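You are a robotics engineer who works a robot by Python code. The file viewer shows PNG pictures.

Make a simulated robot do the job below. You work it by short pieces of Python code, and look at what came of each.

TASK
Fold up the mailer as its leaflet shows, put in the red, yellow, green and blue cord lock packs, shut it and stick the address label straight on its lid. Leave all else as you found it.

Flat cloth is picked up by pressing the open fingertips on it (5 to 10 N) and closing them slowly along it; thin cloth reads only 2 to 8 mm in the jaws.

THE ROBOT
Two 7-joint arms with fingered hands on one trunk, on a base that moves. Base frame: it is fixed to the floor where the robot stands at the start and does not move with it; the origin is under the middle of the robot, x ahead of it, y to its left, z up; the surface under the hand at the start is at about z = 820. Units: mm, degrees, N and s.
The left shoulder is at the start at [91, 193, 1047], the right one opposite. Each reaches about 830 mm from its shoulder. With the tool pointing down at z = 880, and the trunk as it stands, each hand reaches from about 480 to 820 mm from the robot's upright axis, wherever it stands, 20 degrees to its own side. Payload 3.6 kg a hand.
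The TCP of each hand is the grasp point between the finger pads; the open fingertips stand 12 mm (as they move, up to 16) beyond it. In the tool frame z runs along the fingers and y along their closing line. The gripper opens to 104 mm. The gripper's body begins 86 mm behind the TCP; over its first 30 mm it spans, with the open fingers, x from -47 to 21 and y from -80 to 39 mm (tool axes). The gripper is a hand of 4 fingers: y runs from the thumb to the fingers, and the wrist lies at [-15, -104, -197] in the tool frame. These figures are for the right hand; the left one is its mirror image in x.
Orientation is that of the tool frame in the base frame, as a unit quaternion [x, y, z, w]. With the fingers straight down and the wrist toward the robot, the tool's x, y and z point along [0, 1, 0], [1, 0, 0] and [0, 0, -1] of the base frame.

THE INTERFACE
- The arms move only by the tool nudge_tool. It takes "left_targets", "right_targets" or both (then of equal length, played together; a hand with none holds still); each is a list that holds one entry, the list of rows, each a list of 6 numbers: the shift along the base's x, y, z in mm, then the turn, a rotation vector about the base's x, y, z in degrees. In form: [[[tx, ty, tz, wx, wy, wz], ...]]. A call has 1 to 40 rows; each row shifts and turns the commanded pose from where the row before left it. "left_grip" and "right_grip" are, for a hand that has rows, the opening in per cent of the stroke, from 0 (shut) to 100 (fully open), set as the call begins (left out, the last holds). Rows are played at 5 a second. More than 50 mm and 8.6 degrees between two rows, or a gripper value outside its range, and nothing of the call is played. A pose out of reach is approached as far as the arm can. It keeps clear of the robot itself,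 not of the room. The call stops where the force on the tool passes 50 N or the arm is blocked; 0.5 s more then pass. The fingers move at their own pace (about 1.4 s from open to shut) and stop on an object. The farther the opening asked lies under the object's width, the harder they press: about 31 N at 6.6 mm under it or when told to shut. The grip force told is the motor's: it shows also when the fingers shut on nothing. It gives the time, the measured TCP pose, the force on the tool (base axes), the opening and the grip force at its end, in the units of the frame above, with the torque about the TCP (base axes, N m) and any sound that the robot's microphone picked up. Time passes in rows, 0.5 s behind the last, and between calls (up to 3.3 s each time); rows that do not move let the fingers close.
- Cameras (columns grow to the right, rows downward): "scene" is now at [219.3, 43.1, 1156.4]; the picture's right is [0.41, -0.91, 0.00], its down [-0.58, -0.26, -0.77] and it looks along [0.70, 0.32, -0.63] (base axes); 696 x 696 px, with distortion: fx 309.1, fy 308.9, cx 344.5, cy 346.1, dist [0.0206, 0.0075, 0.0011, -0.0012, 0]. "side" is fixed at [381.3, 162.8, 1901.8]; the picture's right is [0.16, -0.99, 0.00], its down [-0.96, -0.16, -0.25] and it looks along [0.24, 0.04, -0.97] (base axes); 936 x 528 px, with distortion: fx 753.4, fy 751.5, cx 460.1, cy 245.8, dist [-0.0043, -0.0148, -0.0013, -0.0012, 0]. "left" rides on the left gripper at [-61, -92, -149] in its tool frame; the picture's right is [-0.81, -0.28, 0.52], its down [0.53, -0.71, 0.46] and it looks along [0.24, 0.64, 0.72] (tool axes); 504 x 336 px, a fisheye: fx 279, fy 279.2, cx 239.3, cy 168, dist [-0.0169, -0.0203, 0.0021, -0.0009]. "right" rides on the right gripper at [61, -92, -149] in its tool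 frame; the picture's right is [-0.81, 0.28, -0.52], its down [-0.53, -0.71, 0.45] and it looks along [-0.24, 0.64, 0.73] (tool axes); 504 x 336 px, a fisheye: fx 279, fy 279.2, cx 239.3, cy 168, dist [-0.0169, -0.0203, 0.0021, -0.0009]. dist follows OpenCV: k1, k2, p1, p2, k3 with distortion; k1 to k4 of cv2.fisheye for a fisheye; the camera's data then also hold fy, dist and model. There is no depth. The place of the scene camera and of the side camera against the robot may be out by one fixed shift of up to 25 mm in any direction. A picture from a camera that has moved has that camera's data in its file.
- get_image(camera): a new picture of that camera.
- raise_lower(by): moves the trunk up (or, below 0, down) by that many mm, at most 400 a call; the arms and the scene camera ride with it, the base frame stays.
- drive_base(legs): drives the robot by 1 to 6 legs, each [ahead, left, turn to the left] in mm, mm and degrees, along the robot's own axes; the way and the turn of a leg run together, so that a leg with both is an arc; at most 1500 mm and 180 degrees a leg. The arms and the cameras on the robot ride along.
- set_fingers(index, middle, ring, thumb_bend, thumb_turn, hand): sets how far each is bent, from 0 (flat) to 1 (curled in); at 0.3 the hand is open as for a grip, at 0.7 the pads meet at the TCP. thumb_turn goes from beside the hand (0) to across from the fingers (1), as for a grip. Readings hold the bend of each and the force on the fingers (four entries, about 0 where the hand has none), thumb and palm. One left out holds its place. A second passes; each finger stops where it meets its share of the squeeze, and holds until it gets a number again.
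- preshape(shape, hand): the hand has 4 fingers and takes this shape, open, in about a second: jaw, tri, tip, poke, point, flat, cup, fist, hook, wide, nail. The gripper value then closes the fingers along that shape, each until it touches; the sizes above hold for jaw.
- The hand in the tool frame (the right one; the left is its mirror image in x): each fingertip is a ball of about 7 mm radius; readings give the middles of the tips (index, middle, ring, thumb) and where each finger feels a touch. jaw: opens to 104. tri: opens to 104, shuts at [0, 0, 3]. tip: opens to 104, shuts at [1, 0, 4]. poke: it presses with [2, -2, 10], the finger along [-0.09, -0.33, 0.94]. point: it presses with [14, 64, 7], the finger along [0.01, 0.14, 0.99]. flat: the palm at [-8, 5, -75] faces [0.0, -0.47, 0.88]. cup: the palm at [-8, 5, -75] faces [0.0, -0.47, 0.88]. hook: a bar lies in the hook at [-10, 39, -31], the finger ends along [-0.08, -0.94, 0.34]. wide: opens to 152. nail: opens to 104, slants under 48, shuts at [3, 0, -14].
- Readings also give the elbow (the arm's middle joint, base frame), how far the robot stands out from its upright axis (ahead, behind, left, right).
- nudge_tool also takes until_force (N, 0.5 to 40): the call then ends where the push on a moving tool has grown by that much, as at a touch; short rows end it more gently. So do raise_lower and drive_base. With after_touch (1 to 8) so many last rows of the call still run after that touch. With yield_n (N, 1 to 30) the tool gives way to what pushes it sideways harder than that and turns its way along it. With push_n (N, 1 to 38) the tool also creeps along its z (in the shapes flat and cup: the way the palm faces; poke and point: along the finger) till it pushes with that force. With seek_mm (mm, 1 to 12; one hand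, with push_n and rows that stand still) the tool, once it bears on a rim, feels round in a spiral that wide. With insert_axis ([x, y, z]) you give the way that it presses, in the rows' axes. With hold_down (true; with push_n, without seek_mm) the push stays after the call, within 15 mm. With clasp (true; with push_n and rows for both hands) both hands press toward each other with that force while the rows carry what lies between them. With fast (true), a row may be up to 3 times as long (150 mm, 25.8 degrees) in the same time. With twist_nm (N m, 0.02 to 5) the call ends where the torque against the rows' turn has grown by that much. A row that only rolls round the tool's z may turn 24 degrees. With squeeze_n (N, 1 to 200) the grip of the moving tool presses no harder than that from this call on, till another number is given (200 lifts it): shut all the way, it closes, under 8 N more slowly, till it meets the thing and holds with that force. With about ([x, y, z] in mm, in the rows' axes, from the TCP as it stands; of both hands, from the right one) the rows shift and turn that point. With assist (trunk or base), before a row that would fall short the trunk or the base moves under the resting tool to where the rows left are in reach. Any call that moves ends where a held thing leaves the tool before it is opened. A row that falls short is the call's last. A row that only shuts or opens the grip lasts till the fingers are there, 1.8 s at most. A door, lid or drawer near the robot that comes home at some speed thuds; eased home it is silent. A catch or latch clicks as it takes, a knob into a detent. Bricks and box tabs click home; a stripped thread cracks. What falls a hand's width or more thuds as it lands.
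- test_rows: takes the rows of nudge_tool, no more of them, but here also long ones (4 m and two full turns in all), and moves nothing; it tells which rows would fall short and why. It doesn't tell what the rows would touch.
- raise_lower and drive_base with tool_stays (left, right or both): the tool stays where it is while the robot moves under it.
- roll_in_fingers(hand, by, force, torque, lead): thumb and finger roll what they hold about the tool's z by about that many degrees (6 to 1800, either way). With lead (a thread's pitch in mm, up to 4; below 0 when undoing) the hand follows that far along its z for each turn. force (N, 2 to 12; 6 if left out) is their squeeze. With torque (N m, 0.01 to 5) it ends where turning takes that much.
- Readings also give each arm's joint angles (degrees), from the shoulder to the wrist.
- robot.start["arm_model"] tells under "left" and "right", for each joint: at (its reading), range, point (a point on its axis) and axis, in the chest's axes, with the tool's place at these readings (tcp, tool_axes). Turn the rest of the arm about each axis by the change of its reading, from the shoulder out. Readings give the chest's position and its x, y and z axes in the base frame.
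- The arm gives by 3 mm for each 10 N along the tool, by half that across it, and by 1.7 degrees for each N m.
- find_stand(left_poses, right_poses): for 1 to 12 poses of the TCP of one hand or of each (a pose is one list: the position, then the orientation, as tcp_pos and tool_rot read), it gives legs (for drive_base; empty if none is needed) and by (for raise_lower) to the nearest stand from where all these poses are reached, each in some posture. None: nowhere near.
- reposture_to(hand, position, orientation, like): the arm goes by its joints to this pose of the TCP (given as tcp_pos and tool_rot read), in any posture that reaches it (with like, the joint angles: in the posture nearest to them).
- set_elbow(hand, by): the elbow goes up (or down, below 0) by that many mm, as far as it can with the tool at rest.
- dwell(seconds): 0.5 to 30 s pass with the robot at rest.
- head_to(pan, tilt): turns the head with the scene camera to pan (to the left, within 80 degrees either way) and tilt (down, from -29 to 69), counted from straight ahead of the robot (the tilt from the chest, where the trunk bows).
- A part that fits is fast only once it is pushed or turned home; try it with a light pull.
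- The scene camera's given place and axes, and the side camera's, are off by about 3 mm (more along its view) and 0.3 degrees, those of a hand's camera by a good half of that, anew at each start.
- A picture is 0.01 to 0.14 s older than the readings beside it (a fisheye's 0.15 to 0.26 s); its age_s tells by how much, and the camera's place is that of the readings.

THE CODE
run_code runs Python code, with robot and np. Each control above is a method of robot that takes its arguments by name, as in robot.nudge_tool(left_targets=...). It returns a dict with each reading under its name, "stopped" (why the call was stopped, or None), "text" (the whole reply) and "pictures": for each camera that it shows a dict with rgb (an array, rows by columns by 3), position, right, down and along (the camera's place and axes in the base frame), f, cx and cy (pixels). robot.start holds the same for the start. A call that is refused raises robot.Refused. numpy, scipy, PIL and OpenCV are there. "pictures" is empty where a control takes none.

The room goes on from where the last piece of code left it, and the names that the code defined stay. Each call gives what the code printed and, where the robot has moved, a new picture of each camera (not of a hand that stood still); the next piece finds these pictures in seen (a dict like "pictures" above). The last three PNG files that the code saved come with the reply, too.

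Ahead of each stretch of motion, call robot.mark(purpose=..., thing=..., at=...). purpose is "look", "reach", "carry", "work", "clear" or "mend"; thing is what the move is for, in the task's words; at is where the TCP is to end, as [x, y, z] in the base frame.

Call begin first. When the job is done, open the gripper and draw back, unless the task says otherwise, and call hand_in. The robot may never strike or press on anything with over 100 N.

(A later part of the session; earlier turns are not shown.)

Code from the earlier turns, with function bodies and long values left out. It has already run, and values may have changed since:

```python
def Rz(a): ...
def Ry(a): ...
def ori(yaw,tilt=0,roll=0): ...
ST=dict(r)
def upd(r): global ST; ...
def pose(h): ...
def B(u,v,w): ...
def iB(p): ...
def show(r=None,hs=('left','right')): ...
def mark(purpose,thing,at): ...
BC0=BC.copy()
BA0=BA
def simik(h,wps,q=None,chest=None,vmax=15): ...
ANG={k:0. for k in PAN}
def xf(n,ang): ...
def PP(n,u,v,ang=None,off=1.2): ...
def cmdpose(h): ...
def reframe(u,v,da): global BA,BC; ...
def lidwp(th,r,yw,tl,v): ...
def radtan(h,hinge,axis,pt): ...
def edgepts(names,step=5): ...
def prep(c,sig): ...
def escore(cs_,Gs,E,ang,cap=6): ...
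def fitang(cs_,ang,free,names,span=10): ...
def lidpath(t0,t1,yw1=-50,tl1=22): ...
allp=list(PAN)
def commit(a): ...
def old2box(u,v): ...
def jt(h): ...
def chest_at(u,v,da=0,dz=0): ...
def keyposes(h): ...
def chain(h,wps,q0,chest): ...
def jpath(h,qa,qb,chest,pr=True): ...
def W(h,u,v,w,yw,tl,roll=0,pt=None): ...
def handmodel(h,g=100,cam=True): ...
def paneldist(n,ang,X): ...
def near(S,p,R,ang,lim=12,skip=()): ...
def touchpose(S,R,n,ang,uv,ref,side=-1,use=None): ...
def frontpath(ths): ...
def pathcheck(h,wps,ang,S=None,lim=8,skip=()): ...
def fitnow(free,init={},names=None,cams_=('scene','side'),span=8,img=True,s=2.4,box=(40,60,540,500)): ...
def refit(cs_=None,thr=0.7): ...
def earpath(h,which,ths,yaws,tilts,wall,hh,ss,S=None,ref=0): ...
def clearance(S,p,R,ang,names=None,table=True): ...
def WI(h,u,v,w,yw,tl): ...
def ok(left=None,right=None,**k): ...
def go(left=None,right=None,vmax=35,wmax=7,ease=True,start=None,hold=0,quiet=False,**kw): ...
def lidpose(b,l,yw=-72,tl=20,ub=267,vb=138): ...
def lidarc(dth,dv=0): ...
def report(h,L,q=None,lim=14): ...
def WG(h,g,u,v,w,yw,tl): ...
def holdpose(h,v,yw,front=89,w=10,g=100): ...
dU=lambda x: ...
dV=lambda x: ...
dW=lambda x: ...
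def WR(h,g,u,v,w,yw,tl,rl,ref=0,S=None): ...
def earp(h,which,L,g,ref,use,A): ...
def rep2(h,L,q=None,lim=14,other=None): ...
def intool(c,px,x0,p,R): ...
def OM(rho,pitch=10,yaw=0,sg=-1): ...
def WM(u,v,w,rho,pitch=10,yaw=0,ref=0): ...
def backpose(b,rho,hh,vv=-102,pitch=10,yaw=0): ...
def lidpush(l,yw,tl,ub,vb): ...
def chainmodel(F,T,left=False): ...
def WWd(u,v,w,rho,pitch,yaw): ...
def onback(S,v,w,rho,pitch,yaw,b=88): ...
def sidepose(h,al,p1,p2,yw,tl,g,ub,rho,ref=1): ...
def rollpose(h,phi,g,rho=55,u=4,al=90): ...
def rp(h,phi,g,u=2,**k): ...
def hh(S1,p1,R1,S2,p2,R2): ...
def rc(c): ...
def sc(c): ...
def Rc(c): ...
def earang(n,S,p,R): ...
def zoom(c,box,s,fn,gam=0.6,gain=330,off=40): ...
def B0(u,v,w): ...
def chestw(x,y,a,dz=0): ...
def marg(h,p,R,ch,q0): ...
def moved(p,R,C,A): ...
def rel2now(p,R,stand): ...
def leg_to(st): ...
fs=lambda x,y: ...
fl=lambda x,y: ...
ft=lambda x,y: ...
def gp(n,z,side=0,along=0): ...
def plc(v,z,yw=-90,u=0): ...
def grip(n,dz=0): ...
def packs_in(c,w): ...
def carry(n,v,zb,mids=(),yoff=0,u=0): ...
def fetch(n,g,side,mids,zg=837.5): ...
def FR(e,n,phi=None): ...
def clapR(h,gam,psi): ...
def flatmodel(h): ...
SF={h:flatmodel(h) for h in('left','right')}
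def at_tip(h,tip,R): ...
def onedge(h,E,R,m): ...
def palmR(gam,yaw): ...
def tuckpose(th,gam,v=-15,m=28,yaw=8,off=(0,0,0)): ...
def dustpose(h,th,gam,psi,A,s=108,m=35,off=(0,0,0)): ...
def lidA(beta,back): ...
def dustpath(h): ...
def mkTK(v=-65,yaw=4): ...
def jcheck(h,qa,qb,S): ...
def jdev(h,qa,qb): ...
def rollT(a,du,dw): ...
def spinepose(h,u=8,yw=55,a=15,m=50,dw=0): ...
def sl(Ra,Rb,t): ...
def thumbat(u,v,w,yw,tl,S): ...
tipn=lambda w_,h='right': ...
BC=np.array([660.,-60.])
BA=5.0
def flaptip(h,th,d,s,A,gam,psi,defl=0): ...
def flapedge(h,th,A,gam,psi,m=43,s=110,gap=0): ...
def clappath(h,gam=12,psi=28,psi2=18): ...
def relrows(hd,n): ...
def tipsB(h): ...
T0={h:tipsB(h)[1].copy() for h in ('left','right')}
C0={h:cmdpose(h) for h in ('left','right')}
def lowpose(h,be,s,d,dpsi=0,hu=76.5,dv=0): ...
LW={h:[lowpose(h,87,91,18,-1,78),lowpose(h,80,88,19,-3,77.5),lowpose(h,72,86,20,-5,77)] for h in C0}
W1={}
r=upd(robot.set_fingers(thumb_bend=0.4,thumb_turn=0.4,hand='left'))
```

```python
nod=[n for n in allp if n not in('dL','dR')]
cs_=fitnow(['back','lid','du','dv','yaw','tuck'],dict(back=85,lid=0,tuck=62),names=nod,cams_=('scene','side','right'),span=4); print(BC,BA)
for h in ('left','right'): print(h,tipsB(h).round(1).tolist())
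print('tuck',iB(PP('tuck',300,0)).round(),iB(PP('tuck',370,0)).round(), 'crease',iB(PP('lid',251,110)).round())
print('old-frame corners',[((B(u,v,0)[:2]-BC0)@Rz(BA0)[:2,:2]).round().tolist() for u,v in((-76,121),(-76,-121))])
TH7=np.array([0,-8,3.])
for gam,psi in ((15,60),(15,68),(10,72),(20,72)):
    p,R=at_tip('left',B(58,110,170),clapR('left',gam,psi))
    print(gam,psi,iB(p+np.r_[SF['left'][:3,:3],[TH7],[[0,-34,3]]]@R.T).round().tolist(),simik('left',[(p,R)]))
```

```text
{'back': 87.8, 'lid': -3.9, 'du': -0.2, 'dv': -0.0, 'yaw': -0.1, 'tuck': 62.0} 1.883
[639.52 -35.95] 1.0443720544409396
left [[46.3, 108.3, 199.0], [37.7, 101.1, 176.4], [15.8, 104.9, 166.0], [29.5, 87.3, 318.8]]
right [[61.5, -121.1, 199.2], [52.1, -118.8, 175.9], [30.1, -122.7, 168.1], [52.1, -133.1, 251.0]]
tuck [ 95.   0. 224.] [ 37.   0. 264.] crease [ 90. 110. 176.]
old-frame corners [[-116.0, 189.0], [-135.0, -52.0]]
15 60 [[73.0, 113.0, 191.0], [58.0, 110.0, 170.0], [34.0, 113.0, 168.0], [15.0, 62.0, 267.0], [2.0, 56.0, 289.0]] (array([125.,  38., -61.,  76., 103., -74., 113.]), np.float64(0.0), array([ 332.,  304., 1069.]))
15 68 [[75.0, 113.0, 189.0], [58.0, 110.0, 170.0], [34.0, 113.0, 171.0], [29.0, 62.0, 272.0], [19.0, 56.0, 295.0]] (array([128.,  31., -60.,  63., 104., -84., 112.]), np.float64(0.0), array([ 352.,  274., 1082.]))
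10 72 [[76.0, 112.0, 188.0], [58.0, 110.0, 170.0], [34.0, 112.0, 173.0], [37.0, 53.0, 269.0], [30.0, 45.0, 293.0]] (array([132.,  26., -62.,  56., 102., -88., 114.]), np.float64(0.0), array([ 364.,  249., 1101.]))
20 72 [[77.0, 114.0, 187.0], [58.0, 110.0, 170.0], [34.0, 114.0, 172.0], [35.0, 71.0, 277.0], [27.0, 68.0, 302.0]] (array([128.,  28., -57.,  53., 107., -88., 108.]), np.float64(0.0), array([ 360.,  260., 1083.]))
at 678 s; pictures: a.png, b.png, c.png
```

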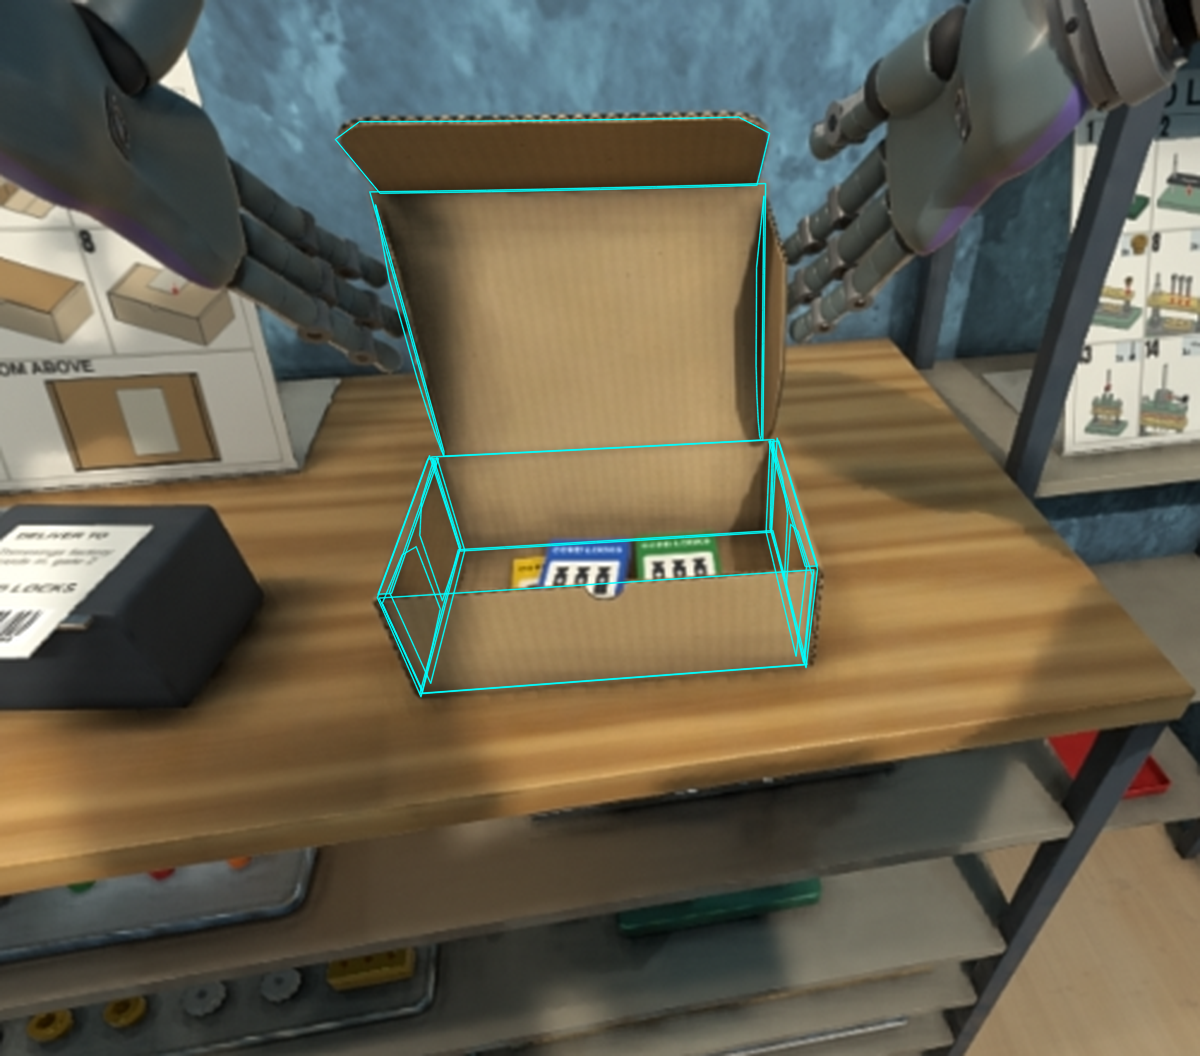

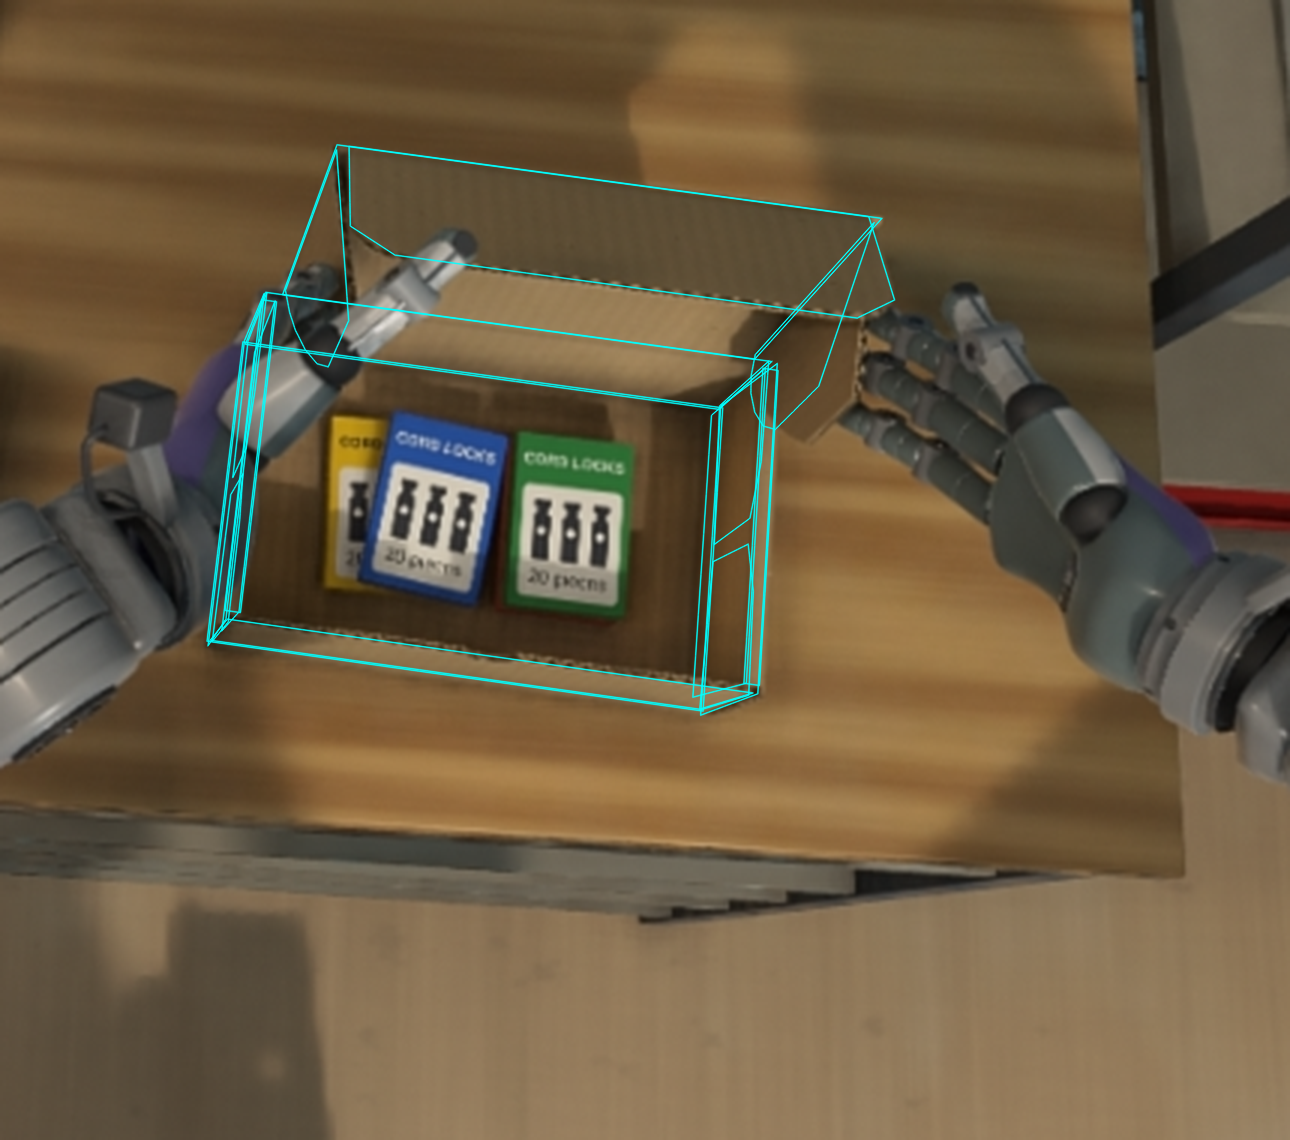

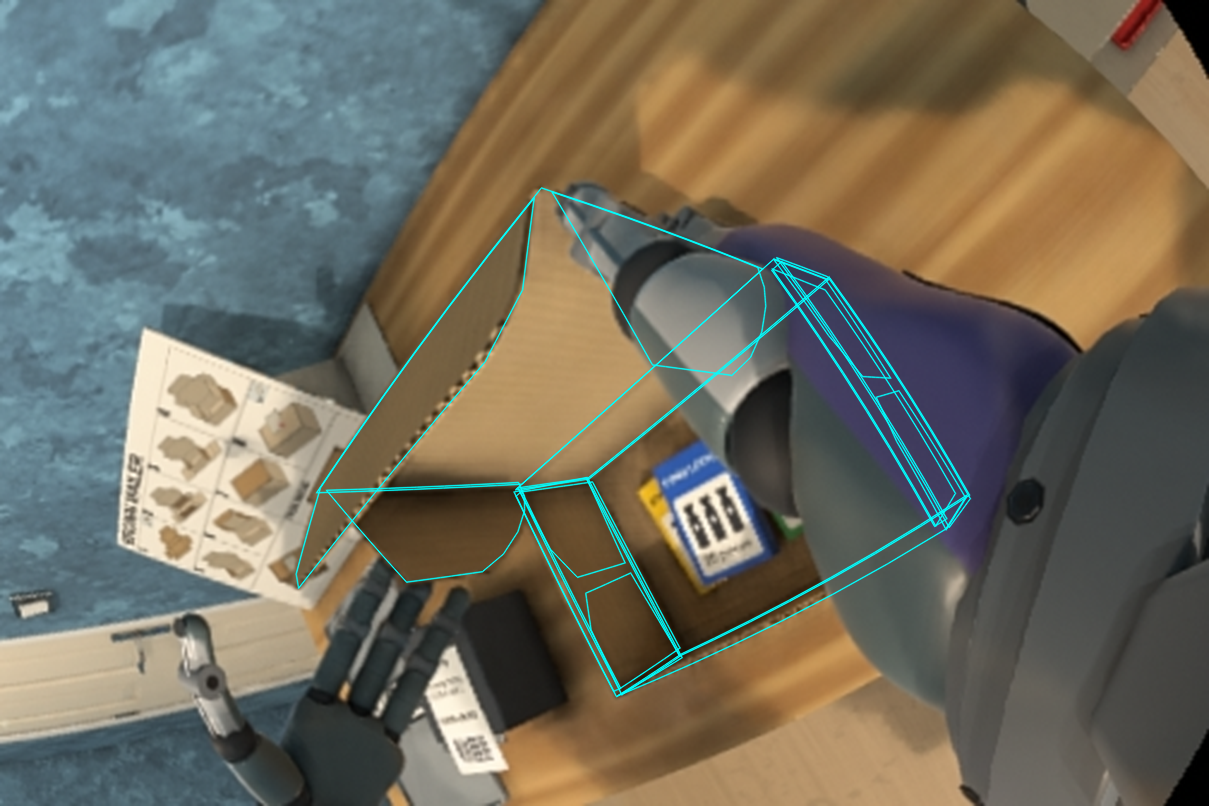

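```python
S100=handmodel('left',100)
def lidpt(be,s,d,hu=76.5):
    b=np.radians(be); return hu-s*np.cos(b)-d*np.sin(b),75+s*np.sin(b)-d*np.cos(b)
def Cpose(be,s,d,v,hu=76.5,yw=-70,tl=44,rho0=8,k=1.0):
    u,w=lidpt(be,s,d,hu); R=Rz(BA)@Ry(-(rho0+k*(96-be)))@ori(yw,tl)
    return B(u,v,w)-R@S100[3,:3],R
def inlid(X,be,hu=76.5):
    b=np.radians(be); Q=iB(X); du_=Q[...,0]-hu; dw_=Q[...,2]-75
    return np.stack([-du_*np.cos(b)+dw_*np.sin(b),-du_*np.sin(b)-dw_*np.cos(b),Q[...,1]],-1)
q=None; pl_,Rl_=pose('left')
Cpre=Cpose(96,118,48,168,79)
Lw=[(pl_+Rz(BA)@np.array([-3,42,0.]),Rl_),at_tip('left',B(30,160,215),sl(Rl_,Cpre[1],0.45)),Cpre]
SFl=SF['left'].copy(); SFl[3,:3]=(-81,-5,-31)
ANG.update(dL=66,dR=88)
pathcheck('left',Lw,ANG,SFl,15); q,e,elb=simik('left',Lw); print(q,e,elb,near(S100,*Cpre,ANG,30))
for be,s,hu in ((96,110,79),(90,92,78),(75,86,77),(60,86,76.5),(46,86,76.5)):
    w_=Cpose(be,s,46,108,hu); q,e,elb=simik('left',[w_],q)
    a={**lidA(be,88),'dL':103,'tuck':62 if be>92 else 82}
    print(be,inlid(w_[0]+S100[:4,:3]@w_[1].T,be,hu).round().tolist(),iB(w_[0]+S100[3,:3]@w_[1].T).round(),q.astype(int).tolist(),e,elb,near(S100,*w_,a,14))
```

```text
left near: {'dL': (-6, 1, 0.03)}
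[108.  22. -15.  51. 102. -82. -64.] 0.0 [363. 246. 995.] {'tuck': (17, 0), 'dL': (25, 3)}
96 [[194.0, 43.0, 25.0], [198.0, 27.0, 30.0], [206.0, 13.0, 38.0], [110.0, 46.0, 108.0]] [ 45. 108. 189.] [104, 18, -17, 59, 100, -75, -60] 0.0 [367. 225. 974.] {'tuck': (11, 0), 'dL': (0, 3)}
90 [[176.0, 43.0, 25.0], [180.0, 27.0, 30.0], [188.0, 13.0, 38.0], [92.0, 46.0, 108.0]] [ 32. 108. 167.] [96, 20, -15, 70, 100, -73, -63] 0.0 [349. 234. 935.] {'tuck': (12, 0), 'dL': (0, 3)}
75 [[170.0, 43.0, 25.0], [174.0, 27.0, 30.0], [182.0, 13.0, 38.0], [86.0, 46.0, 108.0]] [ 10. 108. 146.] [83, 21, -10, 85, 101, -69, -75] 0.0 [313. 239. 879.] {'tuck': (6, 0), 'dL': (1, 3)}
60 [[170.0, 43.0, 25.0], [174.0, 27.0, 30.0], [182.0, 13.0, 38.0], [86.0, 46.0, 108.0]] [ -6. 108. 126.] [72, 19, -4, 94, 104, -68, -92] 0.0 [278. 228. 836.] {'tuck': (7, 0), 'dL': (1, 3)}
46 [[170.0, 43.0, 25.0], [174.0, 27.0, 30.0], [182.0, 13.0, 38.0], [86.0, 46.0, 108.0]] [-16. 108. 105.] [64, 15, 1, 96, 107, -71, -111] 0.0 [249. 207. 804.] {'tuck': (7, 0), 'dL': (1, 3), 'label': (7, 35)}
at 678 s; pictures: none, as the robot has not moved
```

```python
def Cfit(be,tau,d,hu=76.5,v=109,press=1.5,**k):
    a={**lidA(be,88),'tuck':tau}
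    for s in np.arange(125,50,-0.5):
        w_=Cpose(be,s,d,v,hu,**k); X=w_[0]+S100[:3,:3]@w_[1].T; Q=inlid(X,be,hu)
        t=np.radians(tau); dist=(Q[:,0]-149)*np.sin(t)-Q[:,1]*np.cos(t)-8.2
        if dist.min()<=-press: break
    return w_,s,Q.round().tolist(),dist.round().tolist()
KW=dict(yw=-74,tl=38,rho0=8,k=0.7)
q=None; Cpre=Cpose(96,128,48,166,79,**KW)
Lw=[(pl_+Rz(BA)@np.array([-3,42,0.]),Rl_),at_tip('left',B(28,160,218),sl(Rl_,Cpre[1],0.45)),Cpre]
q,e,elb=simik('left',Lw); print(q,e,elb,near(S100,*Cpre,ANG,30),near(SFl,*Cpre,ANG,30))
CL=[]
for be,tau,d,hu in ((96,62,48,79),(92,76,46,78.5),(84,80,44,77.5),(72,80,40,77),(60,80,36,76.5),(48,80,32,76.5)):
    w_,s,Q,dist=Cfit(be,tau,d,hu,**KW); CL.append(w_); q,e,elb=simik('left',[w_],q)
    a={**lidA(be,88),'dL':103,'tuck':tau}
    print(be,s,Q,dist,iB(w_[0]+S100[3,:3]@w_[1].T).round(),q.astype(int).tolist(),e,elb,near(S100,*w_,a,40,skip=('tuck','dL','lid')))
```

```text
[116.  21. -22.  43. 103. -86. -67.] 0.0 [ 372.  238. 1032.] {'tuck': (16, 0), 'dL': (25, 3)} {}
96 106.5 [[181.0, 46.0, 17.0], [185.0, 30.0, 20.0], [192.0, 15.0, 27.0]] [-2.0, 10.0, 23.0] [ 42. 109. 186.] [109, 19, -24, 54, 101, -79, -61] 0.0 [373. 225. 998.] {}
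92 92.0 [[166.0, 43.0, 17.0], [170.0, 26.0, 20.0], [177.0, 11.0, 27.0]] [-2.0, 6.0, 16.0] [ 36. 109. 169.] [104, 21, -23, 61, 101, -77, -62] 0.0 [363. 234. 973.] {}
84 88.0 [[162.0, 38.0, 17.0], [165.0, 21.0, 20.0], [172.0, 6.0, 27.0]] [-2.0, 4.0, 13.0] [ 25. 109. 158.] [98, 23, -21, 71, 101, -74, -64] 0.0 [348. 245. 944.] {}
72 87.0 [[161.0, 29.0, 17.0], [162.0, 12.0, 20.0], [168.0, -3.0, 27.0]] [-2.0, 3.0, 11.0] [ 12. 109. 145.] [90, 25, -18, 81, 101, -70, -69] 0.0 [326. 253. 911.] {}
60 86.5 [[159.0, 20.0, 17.0], [160.0, 3.0, 20.0], [165.0, -12.0, 27.0]] [-2.0, 2.0, 9.0] [  2. 109. 132.] [82, 25, -14, 89, 101, -67, -76] 0.0 [304. 256. 881.] {}
48 86.0 [[158.0, 12.0, 17.0], [157.0, -5.0, 20.0], [161.0, -21.0, 27.0]] [-2.0, 1.0, 7.0] [ -5. 109. 117.] [75, 24, -11, 94, 101, -66, -86] 0.0 [283. 250. 854.] {'oL': (34, 3), 'sL': (32, 3), 'iL': (33, 3)}
at 678 s; pictures: none, as the robot has not moved
```

```python
KW=dict(yw=-74,tl=38,rho0=8,k=0.85)
q=simik('left',Lw)[0]
for be,tau,d,hu in ((72,78,43,77),(48,76,40,76.5)):
    w_,s,Q,dist=Cfit(be,tau,d,hu,**KW); q,e,elb=simik('left',[w_],q)
    print(be,s,Q,dist,iB(w_[0]+S100[3,:3]@w_[1].T).round(),q.astype(int).tolist(),e,elb,near(S100,*w_,{**lidA(be,88),'dL':103,'tuck':tau},50,skip=('tuck','dL','lid')))
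Cpre=Cpose(96,128,48,160,79,**KW)
Lw=[(pl_+Rz(BA)@np.array([-3,40,0.]),Rl_,14),at_tip('left',B(26,150,232),sl(Rl_,Cpre[1],0.45)),Cpre]
pathcheck('left',[w_[:2] for w_ in Lw],ANG,SFl,15)
Rw=[at_tip('right',B(52,-133,174),clapR('right',15,44))]
mark('reach','tuck of the mailer',Cpre[0])
r=go(left=Lw,right=Rw,vmax=28,wmax=7.5)
r=upd(robot.preshape(shape='jaw',hand='left')); show(r,['left'])
cs_=fitnow(['back','lid','du','dv','yaw','tuck','dL','dR'],dict(dL=68,dR=66),cams_=('scene','side','right'),span=6); print(BC,BA)
```

```text
72 89.0 [[163.0, 37.0, 17.0], [166.0, 20.0, 20.0], [173.0, 5.0, 27.0]] [-2.0, 4.0, 14.0] [  9. 109. 146.] [88, 25, -16, 85, 101, -69, -71] 0.0 [319. 255. 902.] {}
48 89.0 [[163.0, 29.0, 17.0], [164.0, 12.0, 20.0], [170.0, -3.0, 27.0]] [-2.0, 4.0, 13.0] [-13. 109. 114.] [71, 23, -8, 98, 102, -65, -94] 0.0 [266. 246. 836.] {'eFL': (40, 3), 'oL': (31, 3), 'sL': (29, 3), 'iL': (30, 3)}
left near: {'dL': (-6, 1, 0.03)}
t 684.4 stopped: None
left tcp [ 688.1   78.  1065.6] box [ 50.6 113.  245.6] F [ 0.3 -1.  -0.2] w 136.9 fingers ff [0.0, 0.0, 0.1, 0.0, 0.0, 0.0]
   tips(box) [[45.1, 52.5, 325.1], [69.4, 46.3, 326.6], [88.9, 61.6, 330.7], [-34.6, 138.5, 228.5]] q [121.0, 27.0, -44.0, 44.0, 122.0, -78.0, -68.0] elb [ 364.  258. 1042.]
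right tcp [ 629.9 -126.8 1069.3] box [-11.3 -90.7 249.3] F [ 0.   0.4 -0.4] w 0.0 flat ff [0.1, 0.0, 0.2, 0.0, 0.1, 0.0]
   tips(box) [[59.9, -138.4, 196.4], [51.4, -134.6, 172.8], [28.6, -134.8, 165.8], [48.2, -149.8, 247.8]] q [127.0, 57.0, -71.0, 106.0, 90.0, -53.0, 129.0] elb [ 339. -504. 1061.]
  > right_touch: [-, -, [-33.8, 90.8, -16.2], -]
  > left joints allow a turn about the tool's z of: [10.0, -180.0]
  > right joints allow a turn about the tool's z of: [110.0, -360.0]
t 685.3 stopped: None
left tcp [ 687.9   77.9 1065.5] box [ 50.4 113.  245.5] F [ 0.1  0.6 -0.1] w 99.9 jaw ff [0.0, 0.1, 0.0, 0.0, 0.6, 0.0]
   tips(box) [[52.8, 65.1, 281.5], [70.4, 66.3, 282.9], [85.9, 71.9, 292.6], [39.4, 155.8, 205.8]] q [121.0, 28.0, -44.0, 45.0, 122.0, -78.0, -68.0] elb [ 368.  260. 1043.]
  > left_touch: [-, -, -, [-4.0, -60.6, 9.3]]
{'back': 91.5, 'lid': -5.3, 'du': 3.1, 'dv': 9.5, 'yaw': -1.5, 'tuck': 64.7, 'dL': 55.5, 'dR': 63.2} 1.866
[642.47 -26.44] -0.4515123090541382
at 687 s; pictures: scene, right, left, side, a.png, b.png, c.png
```

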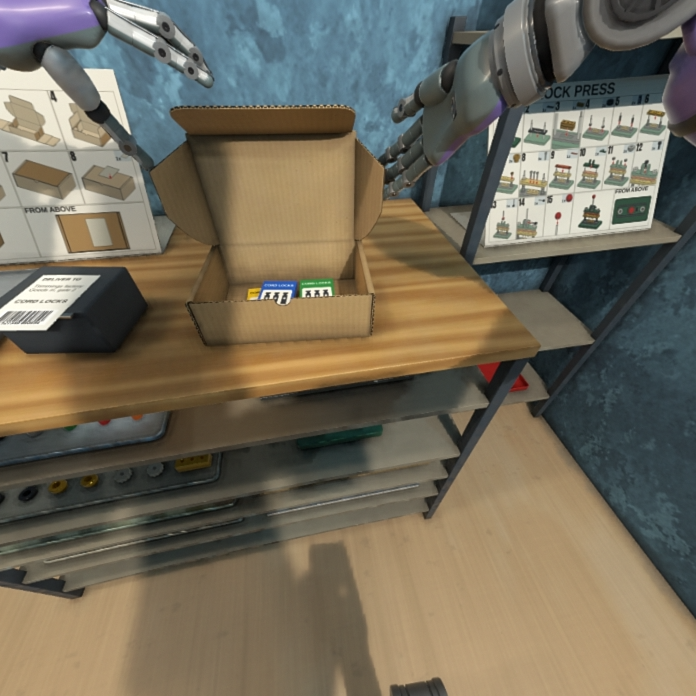

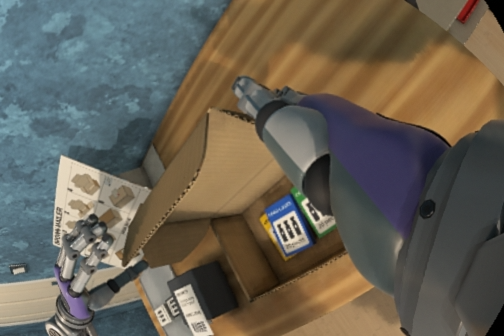

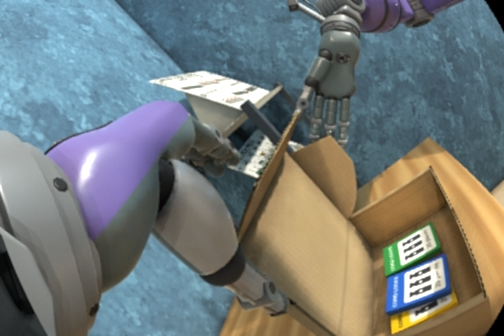

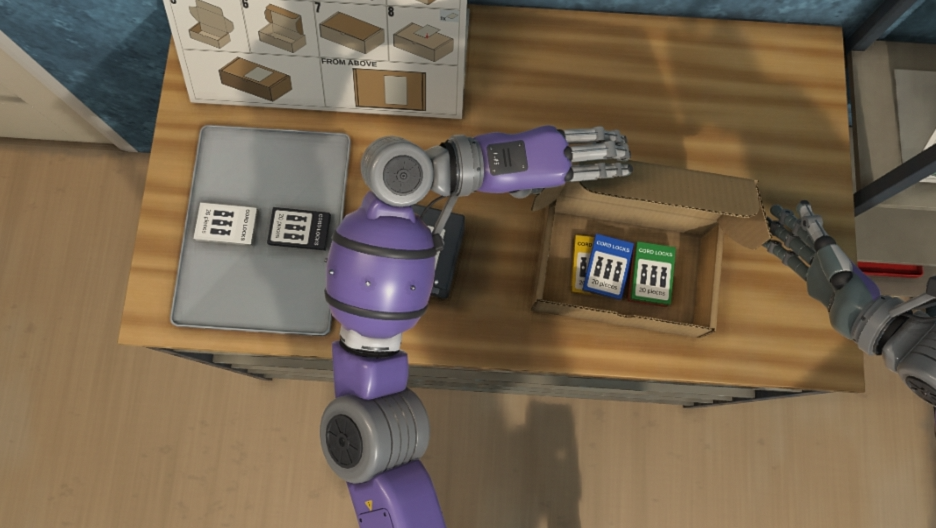

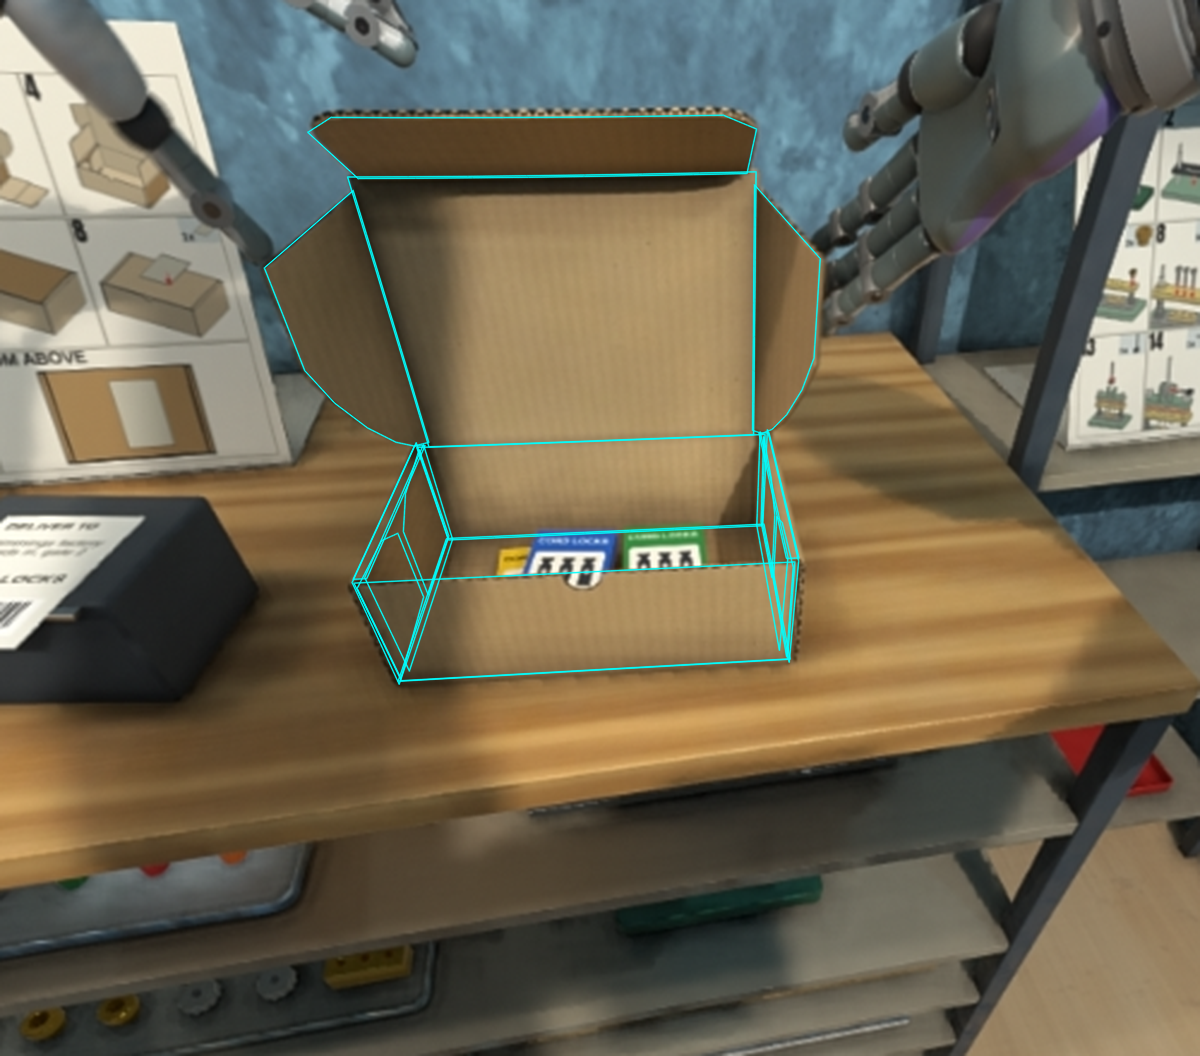

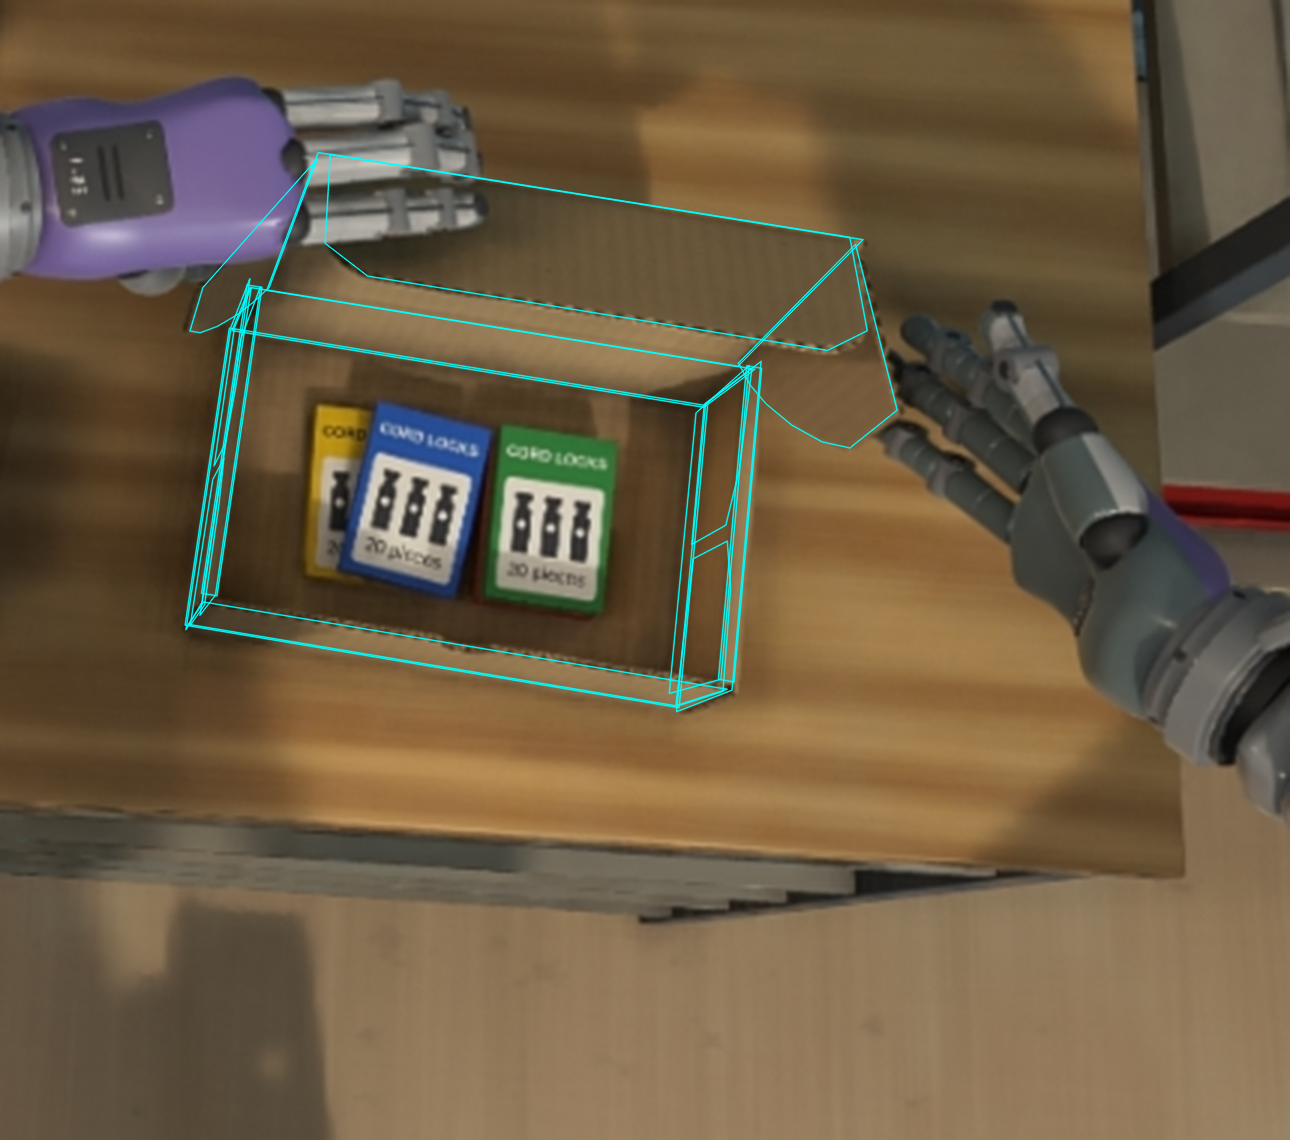

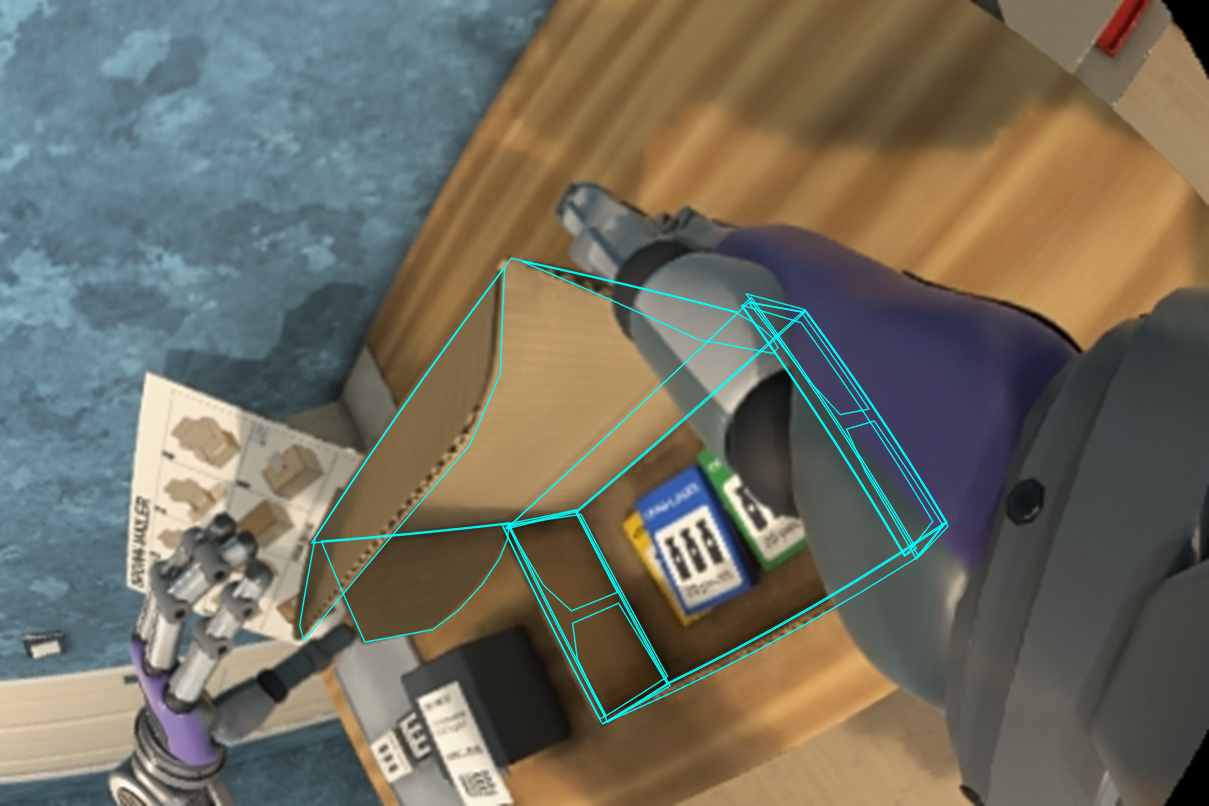

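```python
ANG.update(back=88.5,lid=-1.3,tuck=63)
print(tipsB('left').round().tolist(),tipsB('right').round().tolist())
def Rpose(be,s,d,v,psi,hu=77,gam=15):
    u,w=lidpt(be,s,d,hu); return at_tip('right',B(u,-v,w),clapR('right',gam,psi))
Lw=[Cpose(93,128,47,160,78,**KW),Cpose(93,115,45,157,78,**KW),Cpose(93,114,46,134,78,**KW),Cpose(93,113,47,108,78,**KW)]
for w_ in Lw: print(iB(w_[0]+S100[:4,:3]@w_[1].T).round().tolist(),near(S100,*w_,ANG,10))
Rw=[Rpose(93,98,38,141,44,78),Rpose(93,98,38,138,44,78),Rpose(93,96,40,124,44,78),Rpose(93,95,41,107,44,78)]
print([tipn(w_).tolist() for w_ in Rw])
mark('work','dust flaps of the mailer',Lw[-1][0])
r=go(left=Lw[:2],right=Rw[:2],vmax=9,wmax=3,quiet=True)
r=go(left=Lw[2:],right=Rw[2:],vmax=9,wmax=3)
cs_=fitnow(['back','lid','du','dv','yaw','tuck','dL','dR'],dict(dL=100,dR=100),cams_=('scene','side','right','left'),span=6); print(BC,BA)
print(tipsB('left').round().tolist(),tipsB('right').round().tolist())
```

```text
[[48.0, 57.0, 282.0], [66.0, 59.0, 283.0], [81.0, 65.0, 293.0], [32.0, 147.0, 206.0]] [[61.0, -146.0, 197.0], [52.0, -143.0, 173.0], [30.0, -145.0, 165.0], [49.0, -158.0, 248.0]]
[[44.0, 68.0, 280.0], [61.0, 71.0, 282.0], [76.0, 78.0, 289.0], [38.0, 160.0, 205.0]] {'dL': (9, 3)}
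[[45.0, 65.0, 266.0], [62.0, 68.0, 269.0], [77.0, 75.0, 276.0], [39.0, 157.0, 192.0]] {'tuck': (8, 0), 'dL': (5, 3)}
[[44.0, 42.0, 265.0], [61.0, 45.0, 268.0], [76.0, 52.0, 275.0], [38.0, 134.0, 191.0]] {'tuck': (6, 0), 'dL': (-6, 22)}
[[43.0, 16.0, 265.0], [60.0, 19.0, 267.0], [75.0, 26.0, 274.0], [37.0, 108.0, 190.0]] {'tuck': (5, 0)}
[[45.0, -141.0, 175.0], [45.0, -138.0, 175.0], [43.0, -124.0, 173.0], [42.0, -107.0, 172.0]]
t 691.8 stopped: None
left tcp [ 683.5   35.7 1050.9] box [ 40.5  62.5 230.9] F [ 0.8  1.9 -0.2] w 96.4 jaw ff [0.0, 0.0, 0.0, 0.0, 1.7, 0.0]
   tips(box) [[41.1, 15.4, 265.6], [58.3, 18.1, 267.8], [72.5, 25.7, 273.5], [34.5, 108.2, 190.3]] q [116.0, 28.0, -45.0, 56.0, 122.0, -70.0, -67.0] elb [ 358.  259. 1020.]
right tcp [ 623.   -91.  1067.7] box [-19.  -64.7 247.7] F [-0.2 -1.7 -0.2] w 0.0 flat ff [0.4, 1.6, 0.0, 0.0, 0.0, 0.1]
   tips(box) [[52.5, -112.4, 195.4], [44.7, -110.7, 171.3], [20.5, -111.7, 161.6], [40.6, -123.7, 246.3]] q [128.0, 53.0, -72.0, 110.0, 82.0, -53.0, 140.0] elb [ 356. -486. 1066.]
  > left_touch: [-, -, -, [1.2, -56.4, 5.8]]
  > right_touch: [[11.2, 95.0, -18.4], [-10.2, 106.3, -14.8], -, -]
  > left joints allow a turn about the tool's z of: [20.0, -190.0]
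  > right joints allow a turn about the tool's z of: [110.0, -360.0]
{'back': 87.3, 'lid': 1.1, 'du': -4.4, 'dv': 5.8, 'yaw': -0.8, 'tuck': 61.8, 'dL': 110.3, 'dR': 88.8} 2.222
[638.07 -20.6 ] -1.231523601829678
[[45.0, 10.0, 266.0], [63.0, 13.0, 268.0], [77.0, 21.0, 274.0], [38.0, 103.0, 190.0]] [[59.0, -117.0, 195.0], [51.0, -116.0, 171.0], [27.0, -117.0, 162.0], [47.0, -129.0, 246.0]]
at 695 s; pictures: scene, right, left, side, a.png, b.png, c.png
```

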